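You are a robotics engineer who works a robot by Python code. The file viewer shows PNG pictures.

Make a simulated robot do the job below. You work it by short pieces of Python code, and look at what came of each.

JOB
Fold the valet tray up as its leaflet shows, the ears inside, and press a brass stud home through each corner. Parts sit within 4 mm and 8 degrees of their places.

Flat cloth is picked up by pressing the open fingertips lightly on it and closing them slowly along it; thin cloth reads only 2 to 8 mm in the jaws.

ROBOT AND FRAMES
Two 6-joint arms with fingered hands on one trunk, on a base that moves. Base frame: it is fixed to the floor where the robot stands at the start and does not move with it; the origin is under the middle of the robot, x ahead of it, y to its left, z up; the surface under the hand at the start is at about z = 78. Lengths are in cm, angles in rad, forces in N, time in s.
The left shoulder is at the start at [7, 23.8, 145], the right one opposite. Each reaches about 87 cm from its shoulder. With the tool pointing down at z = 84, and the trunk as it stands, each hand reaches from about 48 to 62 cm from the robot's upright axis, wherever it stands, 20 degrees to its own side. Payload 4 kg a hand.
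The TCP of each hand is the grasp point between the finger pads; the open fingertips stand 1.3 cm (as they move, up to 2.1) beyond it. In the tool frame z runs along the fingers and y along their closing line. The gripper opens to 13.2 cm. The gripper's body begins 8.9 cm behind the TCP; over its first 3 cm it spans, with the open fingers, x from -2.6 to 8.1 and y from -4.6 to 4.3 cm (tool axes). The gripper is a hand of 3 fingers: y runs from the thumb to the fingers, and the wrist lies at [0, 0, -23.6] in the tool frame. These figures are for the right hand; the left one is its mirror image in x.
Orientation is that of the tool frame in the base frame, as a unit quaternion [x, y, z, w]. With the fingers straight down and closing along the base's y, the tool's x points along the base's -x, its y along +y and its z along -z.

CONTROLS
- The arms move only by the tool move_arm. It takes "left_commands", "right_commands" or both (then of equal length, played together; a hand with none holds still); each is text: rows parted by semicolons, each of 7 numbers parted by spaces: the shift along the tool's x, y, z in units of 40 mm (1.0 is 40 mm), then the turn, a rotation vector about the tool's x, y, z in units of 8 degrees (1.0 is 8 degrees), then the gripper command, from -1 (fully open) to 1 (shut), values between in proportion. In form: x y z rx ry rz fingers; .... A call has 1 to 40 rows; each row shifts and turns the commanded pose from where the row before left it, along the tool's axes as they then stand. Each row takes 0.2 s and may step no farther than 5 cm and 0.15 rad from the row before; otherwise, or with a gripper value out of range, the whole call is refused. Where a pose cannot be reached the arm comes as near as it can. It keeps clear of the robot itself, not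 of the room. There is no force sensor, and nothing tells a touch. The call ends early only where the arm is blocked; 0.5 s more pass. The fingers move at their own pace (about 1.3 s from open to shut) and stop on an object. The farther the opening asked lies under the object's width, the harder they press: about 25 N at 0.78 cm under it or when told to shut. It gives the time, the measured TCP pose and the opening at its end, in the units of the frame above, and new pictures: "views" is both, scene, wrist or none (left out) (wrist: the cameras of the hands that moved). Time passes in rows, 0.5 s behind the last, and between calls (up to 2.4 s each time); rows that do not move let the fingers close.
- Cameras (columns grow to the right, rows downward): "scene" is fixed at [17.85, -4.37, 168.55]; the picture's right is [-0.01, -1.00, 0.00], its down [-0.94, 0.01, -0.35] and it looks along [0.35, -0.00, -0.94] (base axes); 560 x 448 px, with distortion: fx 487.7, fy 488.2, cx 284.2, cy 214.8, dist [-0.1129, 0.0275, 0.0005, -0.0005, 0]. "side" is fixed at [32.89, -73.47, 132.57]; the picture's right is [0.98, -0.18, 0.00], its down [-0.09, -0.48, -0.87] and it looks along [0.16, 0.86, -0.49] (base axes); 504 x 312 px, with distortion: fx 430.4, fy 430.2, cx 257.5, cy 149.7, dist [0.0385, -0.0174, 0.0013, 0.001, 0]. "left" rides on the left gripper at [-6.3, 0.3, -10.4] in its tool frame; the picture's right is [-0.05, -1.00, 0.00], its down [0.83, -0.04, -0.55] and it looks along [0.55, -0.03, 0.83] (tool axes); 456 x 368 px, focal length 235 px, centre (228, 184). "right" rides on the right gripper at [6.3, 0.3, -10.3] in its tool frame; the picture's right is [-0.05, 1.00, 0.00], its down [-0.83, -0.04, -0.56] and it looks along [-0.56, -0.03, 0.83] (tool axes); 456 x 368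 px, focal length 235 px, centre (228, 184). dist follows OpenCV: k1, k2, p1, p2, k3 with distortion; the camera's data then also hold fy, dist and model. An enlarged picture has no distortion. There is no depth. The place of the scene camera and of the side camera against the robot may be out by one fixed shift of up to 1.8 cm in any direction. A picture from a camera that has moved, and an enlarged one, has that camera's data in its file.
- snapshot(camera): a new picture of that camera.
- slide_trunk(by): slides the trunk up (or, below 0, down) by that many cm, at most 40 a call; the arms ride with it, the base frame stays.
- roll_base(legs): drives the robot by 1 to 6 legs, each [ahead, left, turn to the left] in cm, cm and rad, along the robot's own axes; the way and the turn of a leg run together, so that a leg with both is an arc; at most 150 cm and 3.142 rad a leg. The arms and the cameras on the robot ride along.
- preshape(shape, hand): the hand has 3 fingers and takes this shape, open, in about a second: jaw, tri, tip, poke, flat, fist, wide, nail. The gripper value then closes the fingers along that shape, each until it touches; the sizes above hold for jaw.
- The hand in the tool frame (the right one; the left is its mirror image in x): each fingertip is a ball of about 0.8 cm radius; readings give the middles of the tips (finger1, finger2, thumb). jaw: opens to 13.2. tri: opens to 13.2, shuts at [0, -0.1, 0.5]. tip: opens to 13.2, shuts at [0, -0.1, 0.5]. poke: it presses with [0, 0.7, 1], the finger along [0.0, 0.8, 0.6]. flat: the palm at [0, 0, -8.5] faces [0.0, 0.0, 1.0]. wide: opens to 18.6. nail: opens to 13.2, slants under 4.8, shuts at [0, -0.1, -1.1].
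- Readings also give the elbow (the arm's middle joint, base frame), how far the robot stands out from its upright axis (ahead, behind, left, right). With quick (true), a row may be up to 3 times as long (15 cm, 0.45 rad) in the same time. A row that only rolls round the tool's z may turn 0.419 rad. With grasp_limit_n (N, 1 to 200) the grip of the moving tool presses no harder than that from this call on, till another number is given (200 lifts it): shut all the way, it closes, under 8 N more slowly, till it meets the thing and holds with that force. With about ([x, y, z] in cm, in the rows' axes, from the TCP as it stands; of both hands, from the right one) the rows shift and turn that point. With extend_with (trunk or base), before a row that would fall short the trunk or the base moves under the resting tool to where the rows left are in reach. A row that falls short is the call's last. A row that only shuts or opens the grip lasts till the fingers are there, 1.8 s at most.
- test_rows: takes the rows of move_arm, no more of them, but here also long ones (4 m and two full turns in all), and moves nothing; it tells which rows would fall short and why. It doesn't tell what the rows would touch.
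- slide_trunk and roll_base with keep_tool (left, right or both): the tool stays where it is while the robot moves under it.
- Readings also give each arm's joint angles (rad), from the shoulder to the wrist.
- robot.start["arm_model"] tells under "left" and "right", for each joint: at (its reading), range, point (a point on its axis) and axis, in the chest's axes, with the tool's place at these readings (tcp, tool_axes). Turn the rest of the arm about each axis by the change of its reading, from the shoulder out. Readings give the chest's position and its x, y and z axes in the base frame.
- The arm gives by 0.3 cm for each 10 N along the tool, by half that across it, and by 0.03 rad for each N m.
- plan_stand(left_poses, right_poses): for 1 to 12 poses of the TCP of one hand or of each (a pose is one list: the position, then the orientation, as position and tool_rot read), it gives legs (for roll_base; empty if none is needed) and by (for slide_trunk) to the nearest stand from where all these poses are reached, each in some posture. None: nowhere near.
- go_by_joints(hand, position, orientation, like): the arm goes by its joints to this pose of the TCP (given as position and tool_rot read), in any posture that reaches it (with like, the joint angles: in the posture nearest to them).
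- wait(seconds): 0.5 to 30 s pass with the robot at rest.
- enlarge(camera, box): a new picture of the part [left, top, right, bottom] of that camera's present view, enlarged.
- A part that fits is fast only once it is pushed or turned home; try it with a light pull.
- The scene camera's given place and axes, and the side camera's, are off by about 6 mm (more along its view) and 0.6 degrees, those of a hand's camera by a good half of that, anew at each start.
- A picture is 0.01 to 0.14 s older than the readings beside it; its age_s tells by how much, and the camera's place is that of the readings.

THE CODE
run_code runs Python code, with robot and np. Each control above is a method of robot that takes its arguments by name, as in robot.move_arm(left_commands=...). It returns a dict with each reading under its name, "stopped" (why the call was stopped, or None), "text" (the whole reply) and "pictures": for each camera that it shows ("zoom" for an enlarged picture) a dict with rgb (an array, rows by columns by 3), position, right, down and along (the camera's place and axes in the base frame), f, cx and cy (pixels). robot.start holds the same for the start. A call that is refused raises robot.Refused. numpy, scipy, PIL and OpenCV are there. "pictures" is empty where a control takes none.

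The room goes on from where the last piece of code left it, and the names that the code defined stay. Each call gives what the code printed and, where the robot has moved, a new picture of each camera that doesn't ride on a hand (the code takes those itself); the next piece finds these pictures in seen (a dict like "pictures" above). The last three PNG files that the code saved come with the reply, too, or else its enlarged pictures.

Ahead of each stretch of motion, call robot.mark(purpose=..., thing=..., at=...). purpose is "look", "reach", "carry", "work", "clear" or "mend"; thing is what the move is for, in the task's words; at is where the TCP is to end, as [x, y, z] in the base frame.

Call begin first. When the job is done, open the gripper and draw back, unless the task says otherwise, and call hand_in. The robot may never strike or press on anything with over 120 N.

Request:
begin()

```text
The code runs in /workdir/runs/start0.
time_s: 0.0
left_position: [61.42, 8.4, 106.56]
left_tool_rot: [0.0, 1.0, 0.0, -0.001]
left_grip_width: 13.19
left_shape: jaw
left_fingertips: [[-1.23, 7.33, 0.48], [1.17, 7.36, 0.53], [-0.01, -7.41, 0.35]]
left_joint angles: [0.775, -0.309, 0.0, 1.035, -0.227, -1.826, 1.731]
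left_elbow: [30.57, 13.96, 125.37]
right_position: [39.33, -21.68, 97.77]
right_tool_rot: [0.0, 1.0, 0.001, -0.001]
right_grip_width: 13.18
right_shape: jaw
right_fingertips: [[1.29, 7.41, 0.53], [-1.19, 7.46, 0.48], [0.01, -7.44, 0.43]]
right_joint angles: [-0.045, -0.098, 0.0, 1.984, -0.105, -1.936, -1.613]
right_elbow: [8.58, -20.65, 112.92]
trunk travel left (down, up): [-89.6, 4.4]
robot x, y, heading: [0.17, -0.19, 0.0]
stands out: [70.3, 23.5, 30.6, 30.2]
chest position: [0.4, -0.02, 145.08]
chest axes: [[1.0, 0.0, -0.0025], [0.0, 1.0, 0.0004], [0.0025, -0.0004, 1.0]]
at 0 s; pictures: scene, side
```

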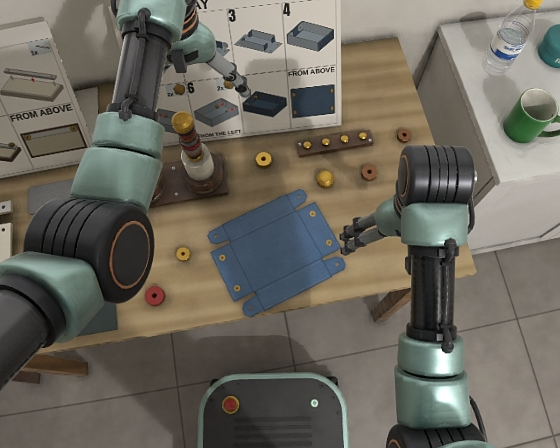

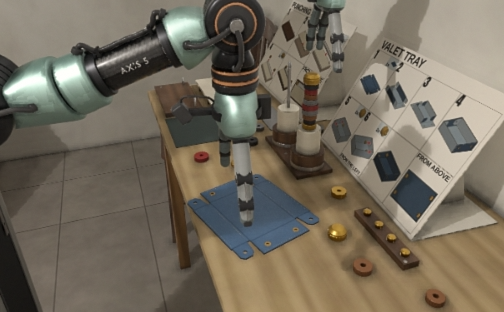

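```python
from PIL import Image
def save(p,name):
    Image.fromarray(p['rgb']).save(name)
print(robot.start.keys())
r=robot.enlarge(camera='side',box=[310,30,500,240]); save(r['pictures']['zoom'],'a.png'); print(r['text'])
r=robot.enlarge(camera='scene',box=[170,0,350,145]); save(r['pictures']['zoom'],'b.png')
r=robot.enlarge(camera='scene',box=[195,175,360,325]); save(r['pictures']['zoom'],'c.png'); print(r['text'])
```

```text
dict_keys(['stopped', 'text', 'time_s', 'left_position', 'left_tool_rot', 'left_grip_width', 'left_shape', 'left_fingertips', 'left_joint angles', 'left_elbow', 'right_position', 'right_tool_rot', 'right_grip_width', 'right_shape', 'right_fingertips', 'right_joint angles', 'right_elbow', 'trunk travel left (down, up)', 'robot x, y, heading', 'stands out', 'chest position', 'chest axes', 'pictures', 'arm_model'])
1.49 times; it has an f, cx and cy of its own
2.95 times; it has an f, cx and cy of its own
at 0 s; pictures: a.png, b.png, c.png
```

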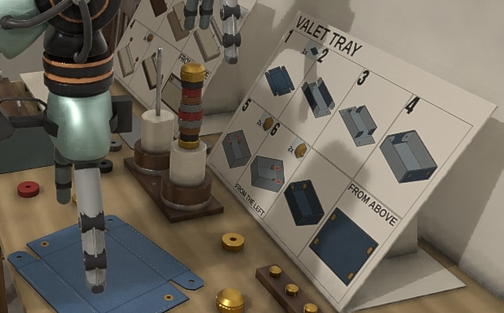

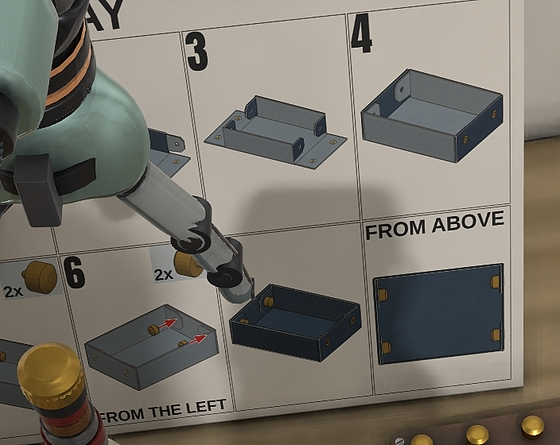

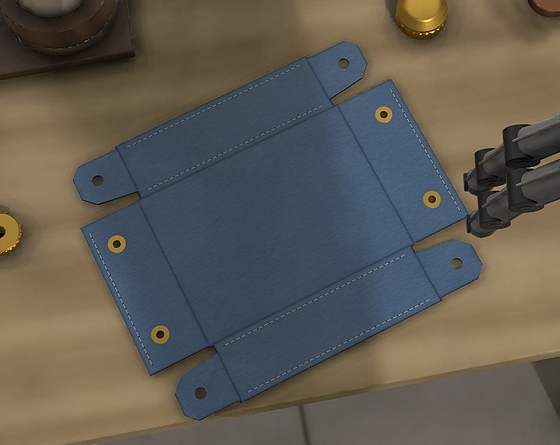

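```python
r=robot.enlarge(camera='side',box=[345,45,435,135]); save(r['pictures']['zoom'],'a.png'); print(r['text'])
r=robot.enlarge(camera='side',box=[320,105,410,190]); save(r['pictures']['zoom'],'b.png')
r=robot.snapshot(camera='left'); save(r['pictures']['left'],'c.png'); print(r['text'])
print(robot.start['arm_model'])
```

```text
3.48 times; it has an f, cx and cy of its own
taken
{'left': {'at': [0.77405, -0.30857, 0.0, 1.03533, -0.22672, -1.82579, 1.73189], 'range': [[-1.15192, 2.96706], [-0.40143, 2.56563], [0.0, 0.0], [0.03491, 2.51327], [-2.86234, 2.86234], [-2.00713, 2.00713], [-3.00197, 3.00197]], 'point': [[6.63, 16.84, 0.05], [6.63, 23.82, 0.05], [13.05, 20.9, -6.48], [30.17, 14.08, -19.63], [40.43, 11.73, -19.87], [60.9, 8.41, -14.37], [60.92, 8.41, -19.87]], 'axis': [[0.0, -1.0, 0.0004], [0.7133, 0.0002, 0.7009], [0.0, 0.0, 0.0], [-0.2128, -0.9527, 0.2169], [-0.9542, 0.1549, -0.256], [-0.1601, -0.9871, -0.0003], [-0.0039, 0.0003, 1.0]], 'slides': [False, False, False, False, False, False, False], 'tcp': [60.99, 8.4, -38.01], 'tool_axes': [[-1.0, -0.0002, -0.0039], [-0.0002, 1.0, -0.0003], [0.0039, -0.0003, -1.0]]}, 'right': {'at': [-0.0459, -0.09774, 0.0, 1.98461, -0.10437, -1.93522, -1.61286], 'range': [[-1.15192, 2.96706], [-0.40143, 2.56563], [0.0, 0.0], [0.03491, 2.51327], [-2.86234, 2.86234], [-2.00713, 2.00713], [-3.00197, 3.00197]], 'point': [[6.63, -16.74, 0.07], [6.63, -23.72, 0.07], [6.22, -22.78, -9.49], [8.24, -20.6, -31.93], [18.73, -20.73, -31.07], [38.73, -21.57, -23.34], [38.75, -21.57, -28.84]], 'axis': [[0.0, -1.0, 0.0004], [-0.9991, 0.0, 0.0433], [0.0, 0.0, 0.0], [-0.0042, -0.9953, -0.0971], [0.932, -0.0391, 0.3603], [-0.042, -0.9991, 0.0002], [0.0041, -0.0004, -1.0]], 'slides': [False, False, False, False, False, False, False], 'tcp':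 [38.82, -21.58, -46.98], 'tool_axes': [[-1.0, 0.0, -0.0041], [0.0, 1.0, -0.0004], [0.0041, -0.0004, -1.0]]}}
at 0 s; pictures: a.png, b.png, c.png
```

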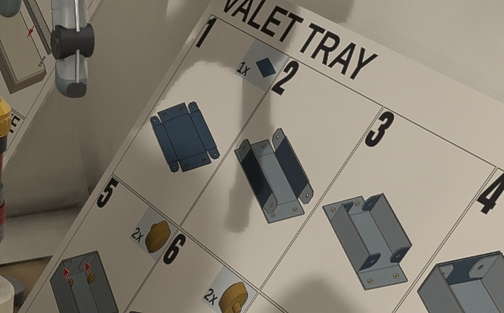

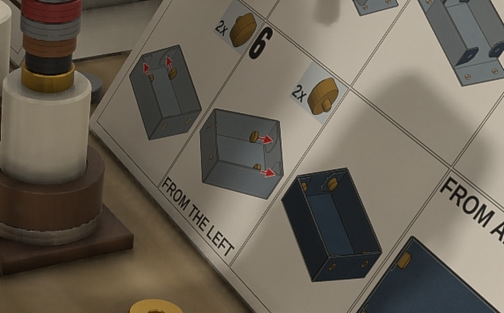

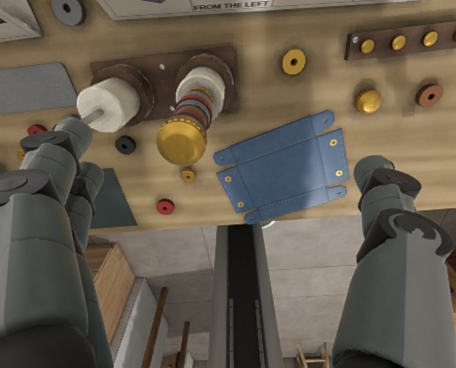

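```python
r=robot.enlarge(camera='side',box=[350,195,430,275]); save(r['pictures']['zoom'],'a.png'); print(r['text'])
r=robot.enlarge(camera='scene',box=[290,115,383,190]); save(r['pictures']['zoom'],'b.png')
r=robot.snapshot(camera='right'); save(r['pictures']['right'],'c.png'); print(r['text'])
for k,p in robot.start['pictures'].items(): print(k,{a:b for a,b in p.items() if a!='rgb'})
print({a:b for a,b in r['pictures']['right'].items() if a!='rgb'})
```

```text
3.93 times; it has an f, cx and cy of its own
taken
scene {'position': array([ 17.85,  -4.37, 168.55]), 'right': array([-0.0111, -0.9999,  0.    ]), 'down': array([-0.9375,  0.0104, -0.3479]), 'along': array([ 0.3479, -0.0039, -0.9375]), 'f': 487.7, 'cx': 284.2, 'cy': 214.8, 'fy': 488.2, 'dist': array([-0.1129,  0.0275,  0.0005, -0.0005,  0.    ]), 'model': 'radial', 'age_s': 0.025}
right {'position': array([ 33.03, -21.39, 108.31]), 'right': array([0.052 , 0.9987, 0.001 ]), 'down': array([ 0.8311, -0.0439,  0.5545]), 'along': array([ 0.5538, -0.028 , -0.8322]), 'f': 235.2, 'cx': 228.0, 'cy': 184.0, 'age_s': 0.039}
left {'position': array([ 67.83,   8.74, 117.02]), 'right': array([ 5.150e-02, -9.986e-01, -2.000e-04]), 'down': array([-0.8302, -0.0429,  0.5557]), 'along': array([-0.555 , -0.0285, -0.8314]), 'f': 235.2, 'cx': 228.0, 'cy': 184.0, 'age_s': 0.05}
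side {'position': array([ 32.89, -73.47, 132.57]), 'right': array([ 0.9835, -0.1811,  0.    ]), 'down': array([-0.0893, -0.4848, -0.8701]), 'along': array([ 0.1576,  0.8557, -0.4929]), 'f': 430.4, 'cx': 257.5, 'cy': 149.7, 'fy': 430.2, 'dist': array([ 0.0385, -0.0174,  0.0013,  0.001 ,  0.    ]), 'model': 'radial', 'age_s': 0.055}
{'position': array([ 33.03, -21.39, 108.31]), 'right': array([0.052 , 0.9987, 0.001 ]), 'down': array([ 0.8311, -0.0439,  0.5545]), 'along': array([ 0.5538, -0.028 , -0.8322]), 'f': 235.2, 'cx': 228.0, 'cy': 184.0, 'age_s': 0.039}
at 0 s; pictures: a.png, b.png, c.png
```

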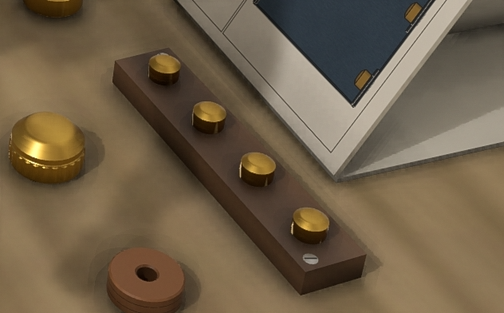

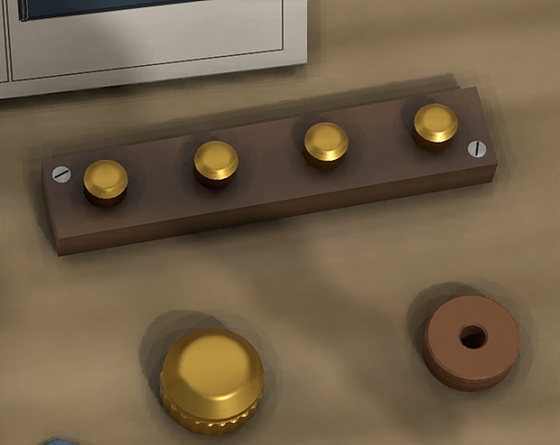

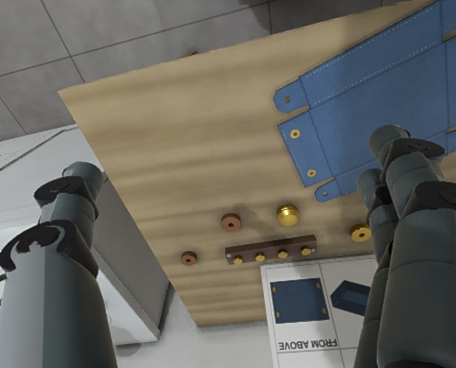

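```python
r=robot.enlarge(camera='scene',box=[226,0,340,75]); save(r['pictures']['zoom'],'a.png'); print(r['text'])
r=robot.enlarge(camera='scene',box=[165,70,258,145]); save(r['pictures']['zoom'],'b.png')
r=robot.enlarge(camera='scene',box=[240,65,340,135]); save(r['pictures']['zoom'],'c.png')
```

```text
4.79 times; it has an f, cx and cy of its own
at 0 s; pictures: a.png, b.png, c.png
```

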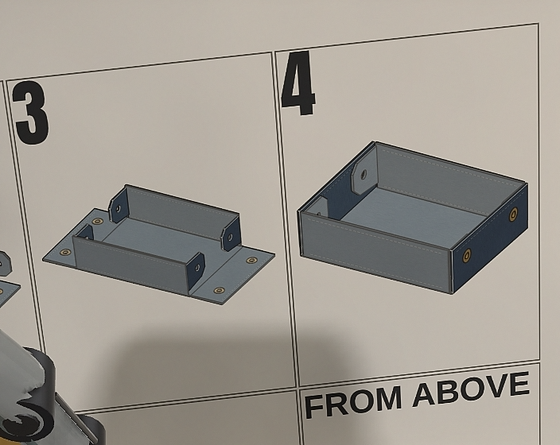

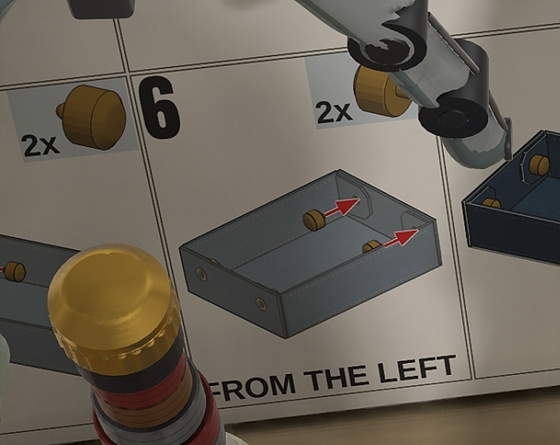

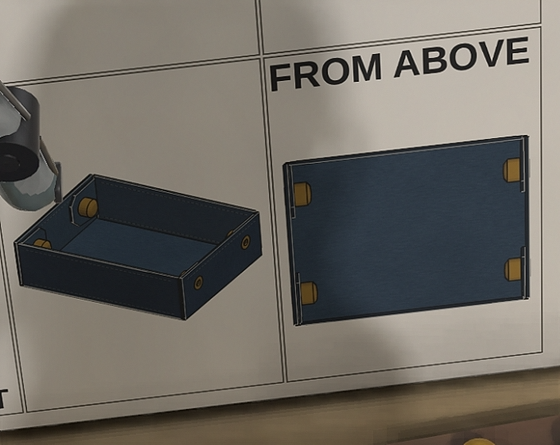

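```python
import cv2
def ray(p,u,v):
    if 'dist' in p and p.get('dist') is not None and np.any(np.array(p['dist'])!=0):
        K=np.array([[p['f'],0,p['cx']],[0,p.get('fy',p['f']),p['cy']],[0,0,1.]])
        x,y=cv2.undistortPoints(np.array([[[u,v]]],float),K,np.array(p['dist'],float))[0,0]
    else:
        x=(u-p['cx'])/p['f']; y=(v-p['cy'])/p.get('fy',p['f'])
    d=x*np.array(p['right'])+y*np.array(p['down'])+np.array(p['along'])
    return np.array(p['position'],float), d/np.linalg.norm(d)
def onz(p,u,v,z):
    o,d=ray(p,u,v); return o+d*(z-o[2])/d[2]
def proj(p,X):
    X=np.atleast_2d(X)-np.array(p['position'])
    c=np.stack([X@np.array(p['right']),X@np.array(p['down']),X@np.array(p['along'])],1)
    x=c[:,0]/c[:,2]; y=c[:,1]/c[:,2]
    if 'dist' in p and p.get('dist') is not None:
        k1,k2,p1,p2,k3=p['dist']; r2=x*x+y*y; s=1+k1*r2+k2*r2**2+k3*r2**3
        x,y=x*s+2*p1*x*y+p2*(r2+2*x*x), y*s+p1*(r2+2*y*y)+2*p2*x*y
    return np.stack([x*p['f']+p['cx'],y*p.get('fy',p['f'])+p['cy']],1)
def tri(obs):
    A=np.zeros((3,3));b=np.zeros(3);rs=[]
    for p,u,v in obs:
        o,d=ray(p,u,v);M=np.eye(3)-np.outer(d,d);A+=M;b+=M@o;rs.append((o,M))
    X=np.linalg.solve(A,b)
    return X,[round(float(np.linalg.norm(M@(X-o))),2) for o,M in rs]
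def zoom(cam,box,name=None):
    p=robot.enlarge(camera=cam,box=[int(b) for b in box])['pictures']['zoom']
    if name: save(p,name)
    return p
np.set_printoptions(precision=2,suppress=True,linewidth=160)
Zs=zoom('scene',[195,180,355,322],'a.png')
Zd=zoom('side',[180,165,330,265],'b.png')
Zr=zoom('right',[265,0,456,210],'c.png')
Zl=zoom('left',[205,100,360,230])
for z in (Zs,Zd,Zr,Zl): print({a:b for a,b in z.items() if a!='rgb'},z['rgb'].shape)
```

```text
{'position': array([ 17.85,  -4.37, 168.55]), 'right': array([-0.01, -1.  ,  0.  ]), 'down': array([-0.94,  0.01, -0.35]), 'along': array([ 0.35, -0.  , -0.94]), 'f': 1520.0, 'cx': 308.9, 'cy': 108.8, 'age_s': 0.025} (445, 560, 3)
{'position': array([ 32.89, -73.47, 132.57]), 'right': array([ 0.98, -0.18,  0.  ]), 'down': array([-0.09, -0.48, -0.87]), 'along': array([ 0.16,  0.86, -0.49]), 'f': 1350.0, 'cx': 259.9, 'cy': -48.1, 'age_s': 0.055} (313, 504, 3)
{'position': array([ 33.03, -21.39, 108.31]), 'right': array([0.05, 1.  , 0.  ]), 'down': array([ 0.83, -0.04,  0.55]), 'along': array([ 0.55, -0.03, -0.83]), 'f': 412.2, 'cx': 56.5, 'cy': 322.4, 'age_s': 0.039} (368, 456, 3)
{'position': array([ 67.83,   8.74, 117.02]), 'right': array([ 0.05, -1.  , -0.  ]), 'down': array([-0.83, -0.04,  0.56]), 'along': array([-0.56, -0.03, -0.83]), 'f': 665.9, 'cx': 73.7, 'cy': 237.8, 'age_s': 0.05} (368, 456, 3)
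at 0 s; pictures: a.png, b.png, c.png
```

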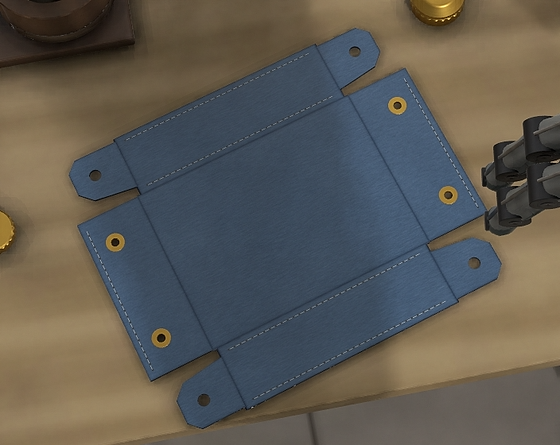

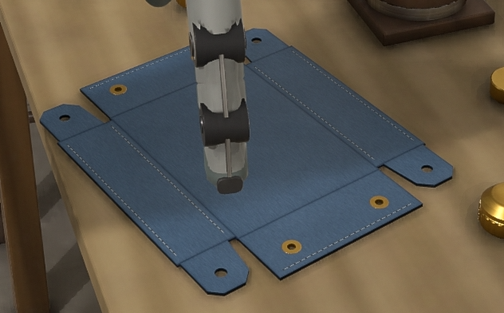

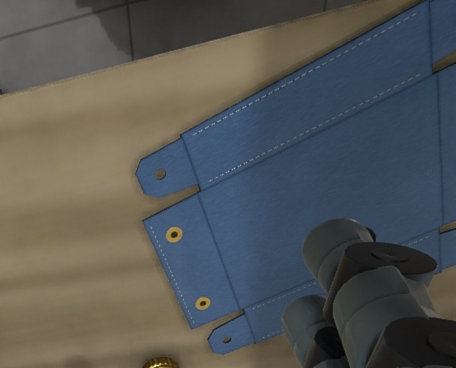

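```python
from scipy import ndimage as ndi
def gold(p,u,v,r=16):
    im=p['rgb'].astype(float); h,w,_=im.shape
    x0,y0=max(0,int(u-r)),max(0,int(v-r))
    s=im[y0:int(v+r)+1,x0:int(u+r)+1]
    m=(s[...,0]-s[...,2])>25
    m=ndi.binary_fill_holes(m)
    lab,n=ndi.label(m); 
    if n==0: return None
    k=np.argmax(ndi.sum(m,lab,range(1,n+1)))+1
    cy,cx=ndi.center_of_mass(lab==k)
    return cx+x0,cy+y0,int((lab==k).sum())
save(Zl,'a.png')
E={}
E['RN']=[(Zs,448,195),(Zd,291,247),(Zr,174,235)]
E['RF']=[(Zs,397,105),(Zd,379,202),(Zr,203,303)]
E['LN']=[(Zs,161,338),(Zd,118,89)]
E['LF']=[(Zs,115,242)]
for k,obs in E.items():
    o2=[(p,)+gold(p,u,v)[:2] for p,u,v in obs]
    print(k,[gold(p,u,v) for p,u,v in obs])
    if len(o2)>1: print('  ',tri(o2))
    for p,u,v in o2: print('    ',onz(p,u,v,78.3))
```

```text
RN [(np.float64(447.8897058823529), np.float64(194.60294117647058), 272), (np.float64(291.0769230769231), np.float64(246.41176470588235), 221), (np.float64(173.59585492227978), np.float64(234.1139896373057), 193)]
   (array([ 45.79, -13.14,  77.49]), [0.24, 0.15, 0.35])
     [ 45.57 -13.3   78.3 ]
     [ 45.67 -14.19  78.3 ]
     [ 45.36 -13.02  78.3 ]
RF [(np.float64(397.003861003861), np.float64(105.13127413127413), 259), (np.float64(378.69897959183675), np.float64(201.76020408163265), 196), (np.float64(202.3985507246377), np.float64(302.8695652173913), 138)]
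   (array([ 51.95, -10.13,  77.61]), [0.29, 0.23, 0.43])
     [ 51.53 -10.33  78.3 ]
     [ 51.78 -11.23  78.3 ]
     [51.66 -9.93 78.3 ]
LN [(np.float64(160.76567656765675), np.float64(337.5676567656766), 303), (np.float64(117.73684210526315), np.float64(89.21052631578948), 133)]
   (array([37.03,  4.37, 77.72]), [0.1, 0.1])
     [36.8  4.3 78.3]
     [37.09  3.58 78.3 ]
LF [(np.float64(114.83802816901408), np.float64(241.88028169014083), 284)]
     [42.77  7.25 78.3 ]
at 0 s; pictures: a.png
```

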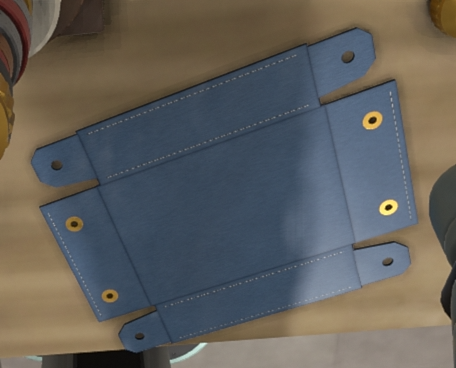

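```python
Z1=zoom('side',[215,215,299,267],'a.png')
Z2=zoom('side',[255,195,339,247],'b.png')
Z3=zoom('side',[180,168,264,220],'c.png')
```

```text
at 0 s; pictures: a.png, b.png, c.png
```

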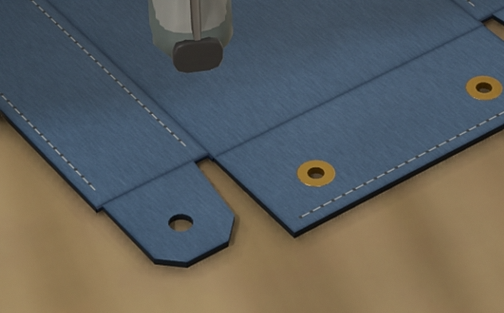

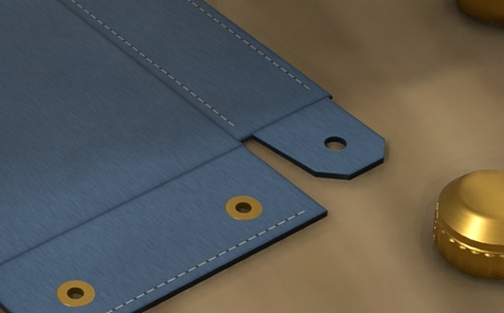

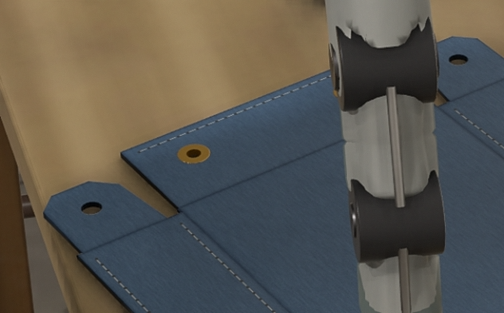

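```python
Rs=zoom('scene',[290,115,383,190])
Rd=zoom('side',[350,195,434,275])
Rr=zoom('right',[205,190,325,285],'a.png')
Rl=zoom('left',[335,15,456,120],'b.png')
save(Rd,'c.png')
```

```text
at 0 s; pictures: a.png, b.png, c.png
```

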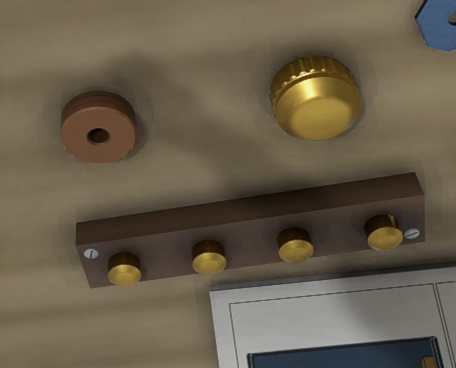

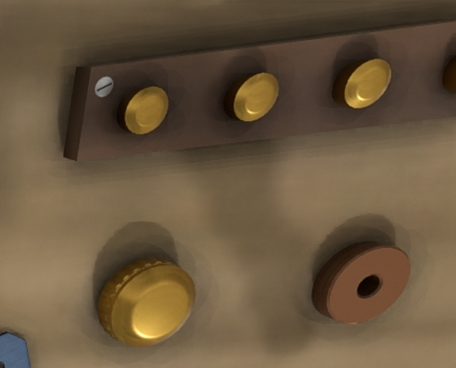

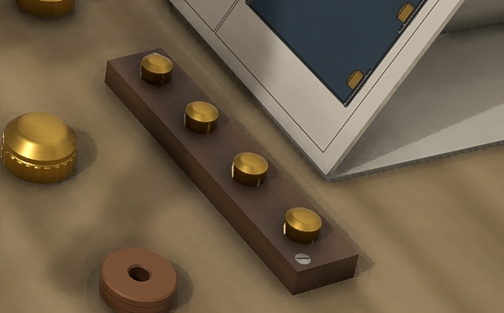

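```python
from scipy.optimize import least_squares
from scipy.spatial.transform import Rotation as Rot
g=lambda p,u,v: gold(p,u,v)[:2]
O=[]
def add(name,cam,p,uv): O.append((name,cam,p,np.array(uv,float)))
for n,uv in dict(eRN=(448,195),eRF=(397,105),eLN=(161,338),eLF=(115,242)).items(): add(n,'scene',Zs,g(Zs,*uv))
for n,uv in dict(eRN=(291,247),eRF=(379,202),eLN=(118,89)).items(): add(n,'side',Zd,g(Zd,*uv))
for n,uv in dict(eRN=(174,235),eRF=(203,303)).items(): add(n,'right',Zr,g(Zr,*uv))
for n,uv in dict(eRN=(388,207),eRF=(372,120),eLN=(110,296),eLF=(74,224)).items(): add(n,'left',Zl,g(Zl,*uv))
for n,uv in dict(hRF=(354.5,50.5),hRN=(473.5,262.5),hLF=(94.5,174.5),hLN=(203,399.5)).items(): add(n,'scene',Zs,uv)
for n,uv in dict(hRF=(426.5,167.5),hRN=(220.5,271.5),hLF=(255.5,38.5),hLN=(63.5,116.5)).items(): add(n,'side',Zd,uv)
for n,uv in dict(hRF=(226.5,338.5),hRN=(159.5,173.5)).items(): add(n,'right',Zr,uv)
for n,uv in dict(hRF=(347,56.5),hRN=(387.5,260.5),hLF=(56.5,164.5),hLN=(138.5,335.5)).items(): add(n,'left',Zl,uv)
for n,uv in dict(scL=(61,174),scR=(477,149),S1=(105,178),S2=(216,158),S3=(326,141),S4=(436,122),W=(473,336)).items(): add(n,'scene',Rs,np.array(uv)-.5)
for n,uv in dict(scR=(302,259),S1=(156,62),S2=(201,110),S3=(250,161),S4=(302,217),W=(139,273)).items(): add(n,'side',Rd,np.array(uv)-.5)
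for n,uv in dict(scL=(412,233),scR=(91,253),S1=(385,236),S2=(296,249),S3=(209,261),S4=(124,274),W=(98,135)).items(): add(n,'right',Rr,np.array(uv)-.5)
for n,uv in dict(scL=(104,87),S1=(148,110),S2=(257,97),S3=(369,83),W=(370,286)).items(): add(n,'left',Rl,np.array(uv)-.5)
cams=['scene','side','right','left']
def corr(p,dp,dr):
    # dp,dr in the camera's own axes (right,down,along)
    q=dict(p); R=np.stack([p['right'],p['down'],p['along']],1).astype(float)
    U,_,Vt=np.linalg.svd(R); R=U@Vt
    q['position']=np.array(p['position'])+R@dp
    R2=R@Rot.from_rotvec(dr).as_matrix()
    q['right'],q['down'],q['along']=R2.T
    return q
names=sorted(set(o[0] for o in O))
X0=np.array([tri([(p,*uv) for n,c,p,uv in O if n==k])[0] for k in names])
def res(x):
    C=x[:24].reshape(4,6); sh=x[24:27]; zb=x[27]; X=x[28:].reshape(-1,3); r=[]
    for n,c,p,uv in O:
        i=cams.index(c); q=corr(p,C[i,:3],C[i,3:])
        if i<2: q['position']=q['position']+sh
        r+=list((proj(q,X[names.index(n)])[0]-uv)/(0.8 if n[0] in 'eh' else 1.5))
    for i in range(4):
        s=(0.35 if i<2 else 0.2); r+=list(C[i,:3]/np.array([s,s,s*1.5]))+list(C[i,3:]/(0.006 if i<2 else 0.0035))
    r+=list(sh/0.8)
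    for k in names:
        if k[0] in 'eh': r.append((X[names.index(k),2]-zb)/0.03)
    return np.array(r)
s=least_squares(res,np.r_[np.zeros(27),77.6,X0.ravel()])
C=s.x[:24].reshape(4,6); sh=s.x[24:27]
print(s.cost,len(s.fun)); print(np.c_[C[:,:3],np.degrees(C[:,3:])],sh,s.x[27])
cov=np.linalg.inv(s.jac.T@s.jac); print('sd z',cov[27,27]**.5, np.sqrt(np.diag(cov))[28:31])
P=dict(zip(names,s.x[28:].reshape(-1,3)))
for k in names: print(k,P[k])
```

```text
15.214295231971265 139
[[ 0.05  0.04 -0.88  0.05  0.05  0.59]
 [ 0.12  0.07  0.37 -0.12 -0.13  0.19]
 [-0.06  0.13  0.49 -0.05 -0.14  0.07]
 [-0.07  0.19  0.19 -0.21 -0.11 -0.21]] [-0.19  0.18  1.13] 78.6420704612407
sd z 0.260373179873591 [0.2  0.17 0.26]
S1 [66.25 -9.78 80.67]
S2 [ 66.91 -13.74  80.68]
S3 [ 67.55 -17.69  80.68]
S4 [ 68.16 -21.65  80.74]
W [ 60.26 -22.5   79.64]
eLF [42.91  7.6  78.64]
eLN [36.8   4.64 78.63]
eRF [ 51.61 -10.4   78.65]
eRN [ 45.49 -13.37  78.65]
hLF [47.37  8.99 78.64]
hLN [32.95  2.07 78.64]
hRF [55.47 -7.75 78.65]
hRN [ 41.05 -14.74  78.65]
scL [66.88 -8.24 79.93]
scR [ 67.55 -23.2   79.87]
at 0 s; pictures: none, as the robot has not moved
```

```python
CC={c:(C[i,:3].copy(),C[i,3:].copy()) for i,c in enumerate(cams)}; SH=sh.copy()
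def fix(p,cam):
    q=corr(p,*CC[cam])
    if cam in('scene','side'): q['position']=q['position']+SH
    return q
ctr=np.mean([P[k] for k in names if k[0] in 'eh'],0)
u=(P['eLF']+P['eLN']+P['hLF']+P['hLN']-P['eRF']-P['eRN']-P['hRF']-P['hRN']); u[2]=0; u/=np.linalg.norm(u)
v=np.array([u[1],-u[0],0])
print(ctr,u,v,np.degrees(np.arctan2(v[1],v[0])))
for k in names: print(k,(P[k]-ctr)@u,(P[k]-ctr)@v)
from PIL import ImageDraw
def rect(q,ctr,u,v,ur,vr,ppc=40,grid=1,z=None):
    # picture: right = -u, up = +v
    W=int((ur[1]-ur[0])*ppc);H=int((vr[1]-vr[0])*ppc)
    uu=ur[1]-(np.arange(W)+.5)/ppc; vv=vr[1]-(np.arange(H)+.5)/ppc
    U,V=np.meshgrid(uu,vv); X=ctr+U[...,None]*u+V[...,None]*v
    if z is not None: X[...,2]=z
    m=proj(q,X.reshape(-1,3)).reshape(H,W,2).astype(np.float32)
    im=Image.fromarray(cv2.remap(q['rgb'],m[...,0],m[...,1],cv2.INTER_CUBIC)); d=ImageDraw.Draw(im)
    if grid:
      for a in np.arange(np.ceil(ur[0]),ur[1],grid):
        x=(ur[1]-a)*ppc; d.text((x+2,2),'%g'%a,fill=(255,255,0))
        for b in np.arange(np.ceil(vr[0]),vr[1],grid):
            y=(vr[1]-b)*ppc; d.line([x-2,y,x+2,y],fill=(255,255,0)); d.line([x,y-2,x,y+2],fill=(255,255,0))
      for b in np.arange(np.ceil(vr[0]),vr[1],grid): d.text((2,(vr[1]-b)*ppc-10),'%g'%b,fill=(255,255,0))
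    return im
rect(fix(Zs,'scene'),ctr,u,v,(-13,13),(-11,11),45).save('a.png')
S0=robot.snapshot(camera='scene')['pictures']['scene']
rect(fix(S0,'scene'),np.array([50,0,78.4]),np.array([0,1.,0]),np.array([1.,0,0]),(-45,45),(-30,40),12,grid=5).save('b.png')
```

```text
[44.21 -2.87 78.64] [-0.43  0.9   0.  ] [0.9  0.43 0.  ] 25.77230575173131
S1 -15.811391417204947 16.84068060627162
S2 -19.6559945203234 15.715945733224858
S3 -23.49892633125366 14.576230009176292
S4 -27.330233054344994 13.406445065021558
W -24.65611428372353 5.917010128136335
eLF 9.994419320899103 3.3827942932267208
eLN 9.979224787328171 -3.4031061051488054
eRF -9.999459435045848 3.3970107011623303
eRN -10.010144174792872 -3.410628423737828
hLF 9.301749475011672 8.008803539110062
hLN 9.339631617979553 -7.9884917271879665
hRF -9.288279958899968 8.017497630474255
hRN -9.317141632479823 -8.003879907898751
scL -14.696357953768524 18.07706302021254
scR -28.46004855024299 12.176839769349936
at 0 s; pictures: a.png, b.png
```

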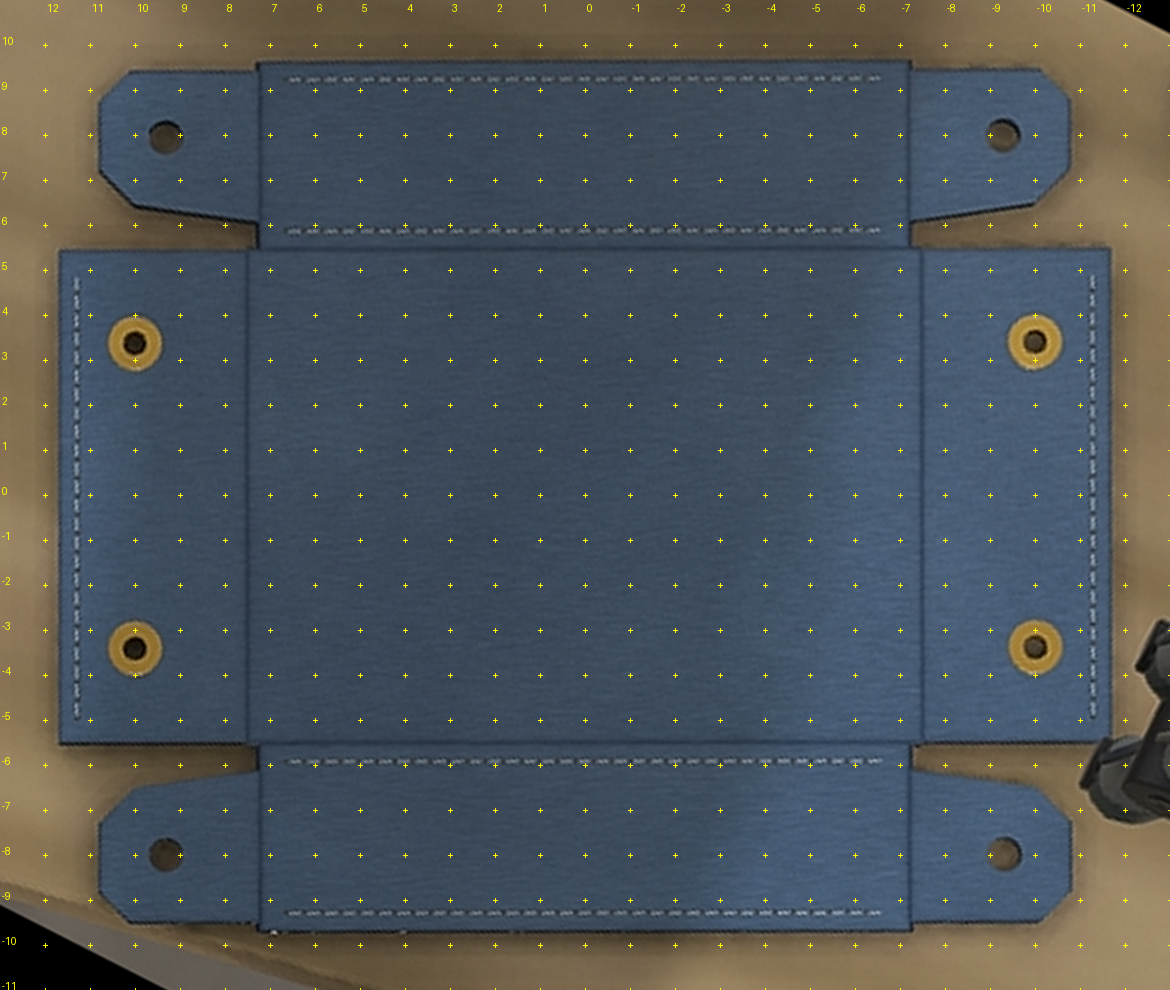

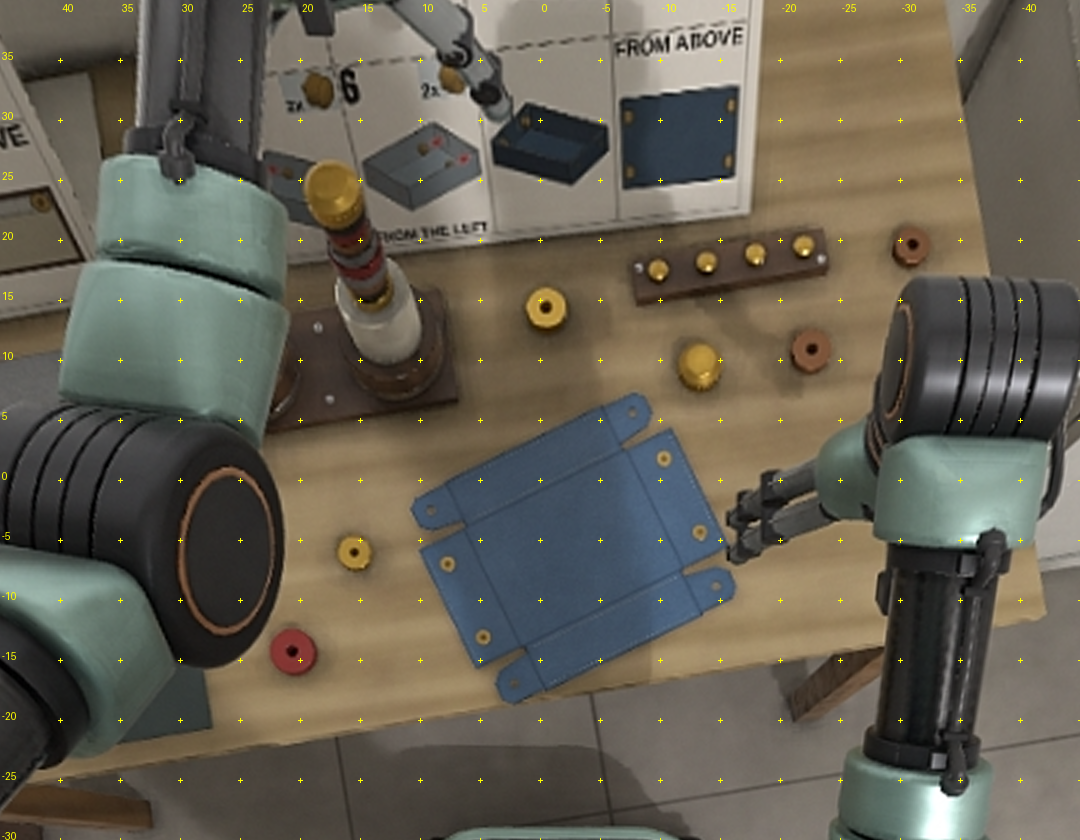

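```python
zoom('scene',[325,190,418,265],'a.png')
zoom('side',[280,10,384,80],'b.png')
zoom('scene',[185,35,278,110],'c.png')
```

```text
at 0 s; pictures: a.png, b.png, c.png
```

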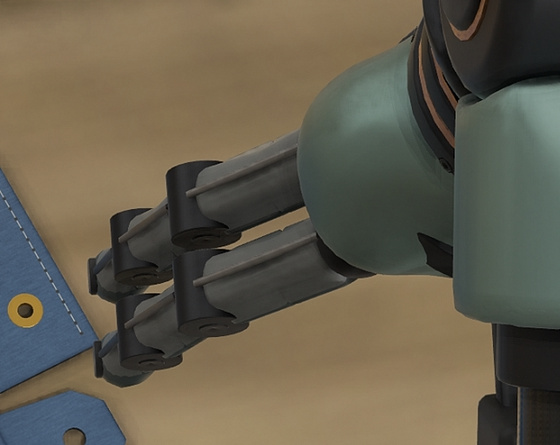

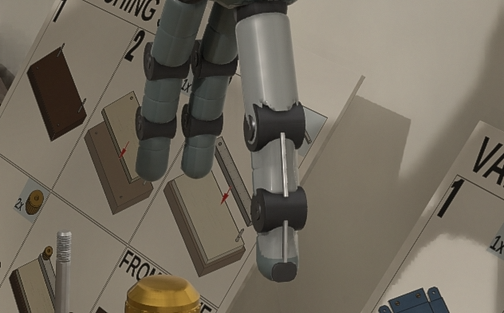

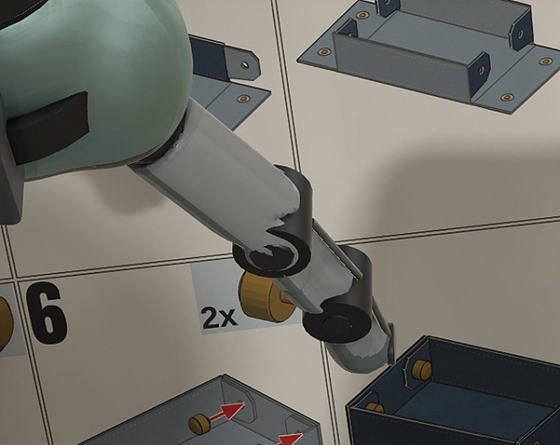

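```python
AM=robot.start['arm_model']
ST=dict(robot.start)
def chestT(st):
    T=np.eye(4); A=np.array(st['chest axes'],float).T; U,_,Vt=np.linalg.svd(A); T[:3,:3]=U@Vt; T[:3,3]=st['chest position']; return T
def fk(h,q,Tc,full=False):
    m=AM[h]; T=Tc.copy(); pts=[]; axs=[]
    for i in range(7):
        a=np.array(m['axis'][i],float); p=np.array(m['point'][i],float)
        pts.append(T[:3,:3]@p+T[:3,3]); axs.append(T[:3,:3]@a)
        if i==2: continue
        R=Rot.from_rotvec(a/np.linalg.norm(a)*(q[i]-m['at'][i])).as_matrix()
        J=np.eye(4); J[:3,:3]=R; J[:3,3]=p-R@p; T=T@J
    E=np.eye(4); A=np.array(m['tool_axes'],float).T; U,_,Vt=np.linalg.svd(A); E[:3,:3]=U@Vt; E[:3,3]=m['tcp']
    T=T@E
    return (T,np.array(pts),np.array(axs)) if full else T
IDX=[0,1,3,4,5,6]
def ik(h,pos,R,Tc,q0,iters=60):
    q=np.array(q0,float); rg=np.array(AM[h]['range'])
    for _ in range(iters):
        T,pts,axs=fk(h,q,Tc,True)
        e=np.r_[pos-T[:3,3],20*Rot.from_matrix(R@T[:3,:3].T).as_rotvec()]
        if np.linalg.norm(e)<0.01: break
        J=np.array([np.r_[np.cross(axs[i],T[:3,3]-pts[i]),20*axs[i]] for i in IDX]).T
        dq=np.linalg.solve(J.T@J+1.0*np.eye(6),J.T@e)
        n=np.abs(dq).max(); 
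        if n>0.4: dq*=0.4/n
        q[IDX]+=dq; q=np.clip(q,rg[:,0],rg[:,1])
    marg=min(min(q[i]-rg[i,0],rg[i,1]-q[i]) for i in IDX)
    return q,float(np.linalg.norm(e)),float(marg)
Tc0=chestT(ST)
for h in('left','right'):
    T=fk(h,ST[h+'_joint angles'],Tc0); print(h,T[:3,3],ST[h+'_position'],Rot.from_matrix(T[:3,:3]).as_quat())
# heights of things around
for nm,a,b in [('spindle top',(183,121),(311,76))]:
    D0=robot.snapshot(camera='side')['pictures']['side']
    print(nm,tri([(fix(S0,'scene'),*a),(fix(D0,'side'),*b)]))
print(tri([(fix(S0,'scene'),341,124),(fix(D0,'side'),407,237)]))
zoom('side',[200,20,400,200],'a.png'); zoom('scene',[0,0,280,224],'b.png')
```

```text
left [ 61.32   8.37 106.97] [61.42, 8.4, 106.56] [0. 1. 0. 0.]
right [ 39.12 -21.58  98.01] [39.33, -21.68, 97.77] [ 0.  1. -0.  0.]
spindle top (array([ 59.92,  11.71, 101.36]), [0.06, 0.06])
(array([ 71.26, -17.28,  79.74]), [0.27, 0.27])
at 0 s; pictures: a.png, b.png
```

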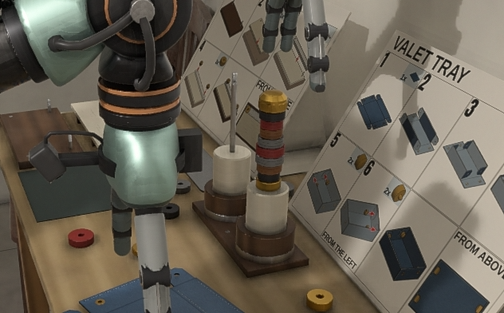

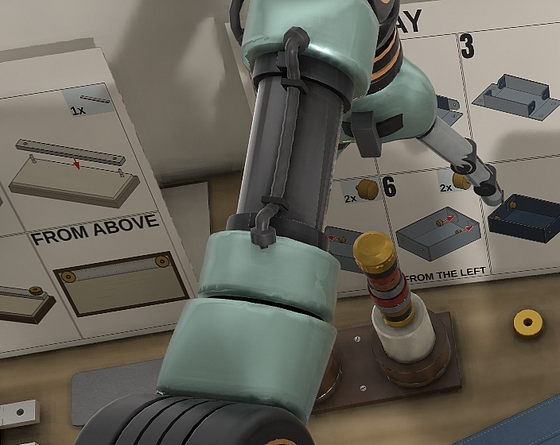

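```python
up=np.array([0,0,1.])
def Rxz(x,z):
    z=np.array(z,float); z/=np.linalg.norm(z); x=np.array(x,float); x=x-z*(x@z); x/=np.linalg.norm(x); return np.stack([x,np.cross(z,x),z],1)
def rot(a,deg): return Rot.from_rotvec(np.array(a,float)/np.linalg.norm(a)*np.radians(deg)).as_matrix()
def W(a,b,c): return ctr+a*u+b*v+c*up
sd=lambda d:np.sin(np.radians(d)); cd=lambda d:np.cos(np.radians(d))
poses=[]
Rl=Rxz(u,-up)
poses+=[('right','far lift',W(-4,8,1),Rl),('right','far lift tilt',W(-4,8,1),rot(u,-20)@Rl),('right','far lift tilt2',W(-4,4,3),rot(u,20)@Rl),('right','near lift',W(-4,-8,1),Rl),('right','near lift tilt',W(-4,-8,1),rot(u,20)@Rl)]
for nm,xx in(('camaway',-v),('camnear',v)):
    poses+=[('left','hold '+nm,W(5,0,1),Rxz(xx,-up*cd(35)-u*sd(35)))]
    poses+=[('left','end lift '+nm,W(10,0,1),Rxz(xx,-up))]
poses+=[('right','end lift',W(-10,0,1),Rxz(-v,-up))]
for h,s_,m in(('right',1,1),('left',-1,-1)):
  for sv in(1,-1):
    a=s_*u; n=sv*v*sd(35)-up*cd(35); z=a*cd(45)+n*sd(45)
    poses.append((h,'stud %d'%sv,W(s_*6.5,sv*3.4,2.5),Rxz(m*a,z)))
  for hd in ((0,45,90) if h=='right' else (0,-30,-60)):
    d=np.array([cd(hd),sd(hd),0]); z=d*sd(45)-up*cd(45)
    poses.append((h,'rack %d'%hd,P['S4'] if h=='right' else P['S2'],Rxz(-m*up,z)))
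rng=np.random.default_rng(0)
def ikbest(h,pos,R,Tc,q0):
    best=None
    for t in range(8):
        q=np.array(q0,float)
        if t: q[4]=rng.uniform(-2,2); q[5]=rng.uniform(-1.8,1.0); q[6]=rng.uniform(-2.5,2.5)
        r=ik(h,pos,R,Tc,q)
        if best is None or r[1]<best[1]-0.02: best=r
        if best[1]<0.02: break
    return best
for dz in(0,-8,-16):
    Tc=Tc0.copy(); Tc[2,3]+=dz; print('dz',dz)
    for h,nm,p,R in poses:
        q,e,m=ikbest(h,p,R,Tc,ST[h+'_joint angles']); print('  %-5s %-18s e=%.2f marg=%.2f'%(h,nm,e,m),q[IDX])
```

```text
dz 0
  right far lift           e=1.88 marg=0.08 [ 0.57 -0.32  0.5  -0.3  -1.09 -0.12]
  right far lift tilt      e=0.00 marg=0.09 [ 0.3  -0.31  0.83 -0.23 -0.83 -0.28]
  right far lift tilt2     e=4.90 marg=0.00 [ 0.86 -0.32  0.03 -0.27 -1.27  0.  ]
  right near lift          e=0.00 marg=0.08 [-0.02 -0.32  1.3  -0.34 -1.29 -0.36]
  right near lift tilt     e=0.00 marg=0.09 [ 0.31 -0.31  0.82 -0.4  -1.5  -0.2 ]
  left  hold camaway       e=0.00 marg=0.18 [-0.06 -0.22  1.23  0.41 -0.95  1.77]
  left  end lift camaway   e=0.00 marg=0.01 [ 0.04 -0.39  1.19 -0.41 -1.26  2.17]
  left  hold camnear       e=0.00 marg=0.18 [-0.06 -0.22  1.23  0.41 -0.95 -1.37]
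  left  end lift camnear   e=0.00 marg=0.01 [ 0.04 -0.39  1.19 -0.41 -1.26 -0.97]
  right end lift           e=0.00 marg=0.18 [ 0.34 -0.22  0.88 -0.22 -1.23 -1.87]
  right stud 1             e=0.00 marg=0.25 [ 0.32 -0.15  0.6   0.97 -1.06 -1.23]
  right stud -1            e=4.89 marg=0.00 [ 0.47 -0.21  0.55 -2.74  1.65  3.  ]
  right rack 0             e=1.30 marg=0.16 [ 0.66 -0.03  0.19 -0.43 -0.07 -1.15]
  right rack 45            e=4.75 marg=0.44 [ 0.56  0.13  0.48 -2.17  0.67  0.12]
  right rack 90            e=12.97 marg=0.10 [ 0.83  0.16  0.13 -2.25  1.14 -0.55]
  left  stud 1             e=0.01 marg=0.03 [ 0.06 -0.37  0.83  1.05 -0.24 -0.89]
  left  stud -1            e=1.08 marg=0.17 [ 0.47 -0.23  0.36  0.89 -1.01  0.26]
  left  rack 0             e=11.87 marg=0.00 [ 0.52 -0.4   0.39  1.96  0.31  2.6 ]
  left  rack -30           e=8.88 marg=0.01 [ 0.74 -0.38  0.04 -0.17 -0.06 -1.77]
  left  rack -60           e=12.05 marg=0.10 [ 0.53 -0.3   0.53  0.23 -0.55 -2.55]
dz -8
  right far lift           e=0.00 marg=0.02 [ 0.51 -0.38  0.81 -0.34 -1.36 -0.18]
  right far lift tilt      e=0.00 marg=0.01 [ 0.18 -0.39  1.24 -0.27 -1.12 -0.36]
  right far lift tilt2     e=0.07 marg=0.04 [ 0.88 -0.36  0.19 -0.27 -1.46 -0.05]
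  right near lift          e=1.12 marg=0.00 [-0.09 -0.4   1.61 -0.42 -1.52 -0.47]
  right near lift tilt     e=0.00 marg=0.01 [ 0.19 -0.39  1.23 -0.5  -1.78 -0.33]
  left  hold camaway       e=0.00 marg=0.11 [-0.15 -0.29  1.58  0.3  -1.2   1.86]
  left  end lift camaway   e=6.23 marg=0.00 [-0.05 -0.4   1.52 -0.5  -1.48  2.04]
  left  hold camnear       e=0.01 marg=0.11 [-0.15 -0.29  1.58  0.3  -1.2  -1.28]
  left  end lift camnear   e=6.24 marg=0.00 [-0.05 -0.4   1.52 -0.5  -1.48 -1.1 ]
  right end lift           e=0.00 marg=0.13 [ 0.24 -0.27  1.26 -0.26 -1.52 -1.94]
  right stud 1             e=0.00 marg=0.21 [ 0.12 -0.19  1.17  0.8  -1.29 -0.93]
  right stud -1            e=0.96 marg=0.18 [ 0.66 -0.22  0.36  0.46 -1.73 -0.07]
  right rack 0             e=0.00 marg=0.36 [ 0.38 -0.04  0.93 -0.07 -0.52 -1.52]
  right rack 45            e=0.11 marg=0.15 [ 0.8   0.15  0.19 -2.02  0.76 -0.07]
  right rack 90            e=7.86 marg=0.53 [ 0.7   0.18  0.57 -2.27  1.3  -0.32]
  left  stud 1             e=5.23 marg=0.00 [-0.14 -0.4   1.32  0.4  -0.49 -0.36]
  left  stud -1            e=0.00 marg=0.11 [ 0.23 -0.29  0.98  0.7  -1.3   0.56]
  left  rack 0             e=14.85 marg=0.00 [ 0.61 -0.4   0.41 -1.23 -0.51 -0.48]
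  left  rack -30           e=4.75 marg=0.00 [ 0.61 -0.4   0.43 -0.18 -0.35 -1.83]
  left  rack -60           e=6.62 marg=0.07 [ 0.64 -0.33  0.5   0.31 -0.64 -2.59]
dz -16
  right far lift           e=3.27 marg=0.00 [ 0.45 -0.4   1.14 -0.4  -1.63 -0.27]
  right far lift tilt      e=5.22 marg=0.00 [ 0.15 -0.4   1.51 -0.34 -1.35 -0.43]
  right far lift tilt2     e=1.58 marg=0.00 [ 0.63 -0.4   0.87 -0.4  -1.89 -0.19]
  right near lift          e=7.90 marg=0.00 [-0.1  -0.4   1.86 -0.56 -1.72 -0.6 ]
  right near lift tilt     e=4.87 marg=0.00 [ 0.16 -0.4   1.51 -0.63 -1.99 -0.46]
  left  hold camaway       e=0.00 marg=0.01 [-0.18 -0.39  1.85  0.19 -1.44  1.9 ]
  left  end lift camaway   e=13.99 marg=0.00 [-0.06 -0.4   1.79 -0.67 -1.68  1.88]
  left  hold camnear       e=0.01 marg=0.01 [-0.18 -0.39  1.85  0.19 -1.44 -1.24]
  left  end lift camnear   e=14.00 marg=0.00 [-0.06 -0.4   1.79 -0.67 -1.68 -1.26]
  right end lift           e=0.00 marg=0.07 [ 0.24 -0.33  1.51 -0.32 -1.75 -2.  ]
  right stud 1             e=0.00 marg=0.16 [ 0.05 -0.24  1.5   0.71 -1.49 -0.74]
  right stud -1            e=1.74 marg=0.00 [ 0.49 -0.27  0.88  0.46 -2.01  0.1 ]
  right rack 0             e=0.00 marg=0.35 [ 0.32 -0.05  1.28 -0.06 -0.81 -1.55]
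  right rack 45            e=0.00 marg=0.31 [ 0.53  0.18  0.94  0.85 -1.04 -2.69]
  right rack 90            e=5.83 marg=0.15 [ 0.83  0.2   0.52  0.88 -1.5   2.85]
  left  stud 1             e=12.34 marg=0.00 [-0.26 -0.4   1.66 -2.86  0.71 -3.  ]
  left  stud -1            e=0.00 marg=0.04 [ 0.14 -0.36  1.34  0.6  -1.52  0.73]
  left  rack 0             e=20.15 marg=0.00 [ 0.66 -0.4   0.47 -1.17 -0.7  -0.59]
  left  rack -30           e=9.62 marg=0.00 [ 0.59 -0.4   0.66 -0.28 -0.56 -1.78]
  left  rack -60           e=1.26 marg=0.00 [ 1.01 -0.36  0.03 -2.52  0.55  0.34]
at 0 s; pictures: none, as the robot has not moved
```

```python
def upd(r,show=True):
    for k,val in r.items():
        if k not in('pictures','text'): ST[k]=val
    if show:
        print('t',r.get('time_s'),'stopped',r.get('stopped'))
        for h in('left','right'):
            if h+'_position' in r: print(' ',h,r[h+'_position'],r[h+'_tool_rot'],'w',r[h+'_grip_width'],r[h+'_fingertips'],r[h+'_joint angles'])
    return r
robot.mark(purpose='reach',thing='valet tray blank',at=[float(x) for x in W(-4,8,1)])
r=upd(robot.preshape(shape='nail',hand='right'))
r=upd(robot.preshape(shape='tip',hand='left'))
print(r['text'])
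zoom('scene',[325,190,418,265],'a.png')
zoom('side',[280,10,384,80],'b.png')
save(robot.snapshot(camera='right')['pictures']['right'],'c.png')
```

```text
t 0.9 stopped None
  left [61.4, 8.4, 106.55] [0.0, 1.0, 0.0, -0.001] w 13.19 [[-1.23, 7.33, 0.48], [1.17, 7.36, 0.53], [-0.01, -7.41, 0.35]] [0.773, -0.309, 0.0, 1.035, -0.227, -1.826, 1.731]
  right [39.34, -21.72, 97.77] [0.0, 1.0, 0.001, -0.001] w 13.18 [[1.29, 7.41, 0.53], [-1.19, 7.46, 0.48], [0.01, -7.44, 0.43]] [-0.045, -0.096, 0.0, 1.984, -0.101, -1.937, -1.611]
t 1.8 stopped None
  left [61.4, 8.42, 106.54] [0.0, 1.0, 0.0, -0.001] w 13.19 [[-1.23, 7.33, 0.48], [1.17, 7.36, 0.53], [-0.01, -7.41, 0.35]] [0.773, -0.309, 0.0, 1.035, -0.227, -1.826, 1.731]
  right [39.33, -21.71, 97.77] [0.0, 1.0, 0.001, -0.001] w 13.18 [[1.29, 7.41, 0.53], [-1.19, 7.46, 0.48], [0.01, -7.44, 0.43]] [-0.045, -0.096, 0.0, 1.984, -0.101, -1.937, -1.611]
time_s: 1.8
left_position: [61.4, 8.42, 106.54]
left_tool_rot: [0.0, 1.0, 0.0, -0.001]
left_grip_width: 13.19
left_shape: tip
left_fingertips: [[-1.23, 7.33, 0.48], [1.17, 7.36, 0.53], [-0.01, -7.41, 0.35]]
left_joint angles: [0.773, -0.309, 0.0, 1.035, -0.227, -1.826, 1.731]
left_elbow: [30.57, 13.96, 125.37]
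right_position: [39.33, -21.71, 97.77]
right_tool_rot: [0.0, 1.0, 0.001, -0.001]
right_grip_width: 13.18
right_shape: nail
right_fingertips: [[1.29, 7.41, 0.53], [-1.19, 7.46, 0.48], [0.01, -7.44, 0.43]]
right_joint angles: [-0.045, -0.096, 0.0, 1.984, -0.101, -1.937, -1.611]
right_elbow: [8.56, -20.41, 113.09]
trunk travel left (down, up): [-89.6, 4.4]
robot x, y, heading: [0.17, -0.19, 0.0]
stands out: [70.3, 23.5, 30.6, 30.2]
chest position: [0.4, -0.02, 145.08]
chest axes: [[1.0, 0.0, -0.0025], [0.0, 1.0, 0.0004], [0.0025, -0.0004, 1.0]]
at 2 s; pictures: scene, side, a.png, b.png, c.png
```

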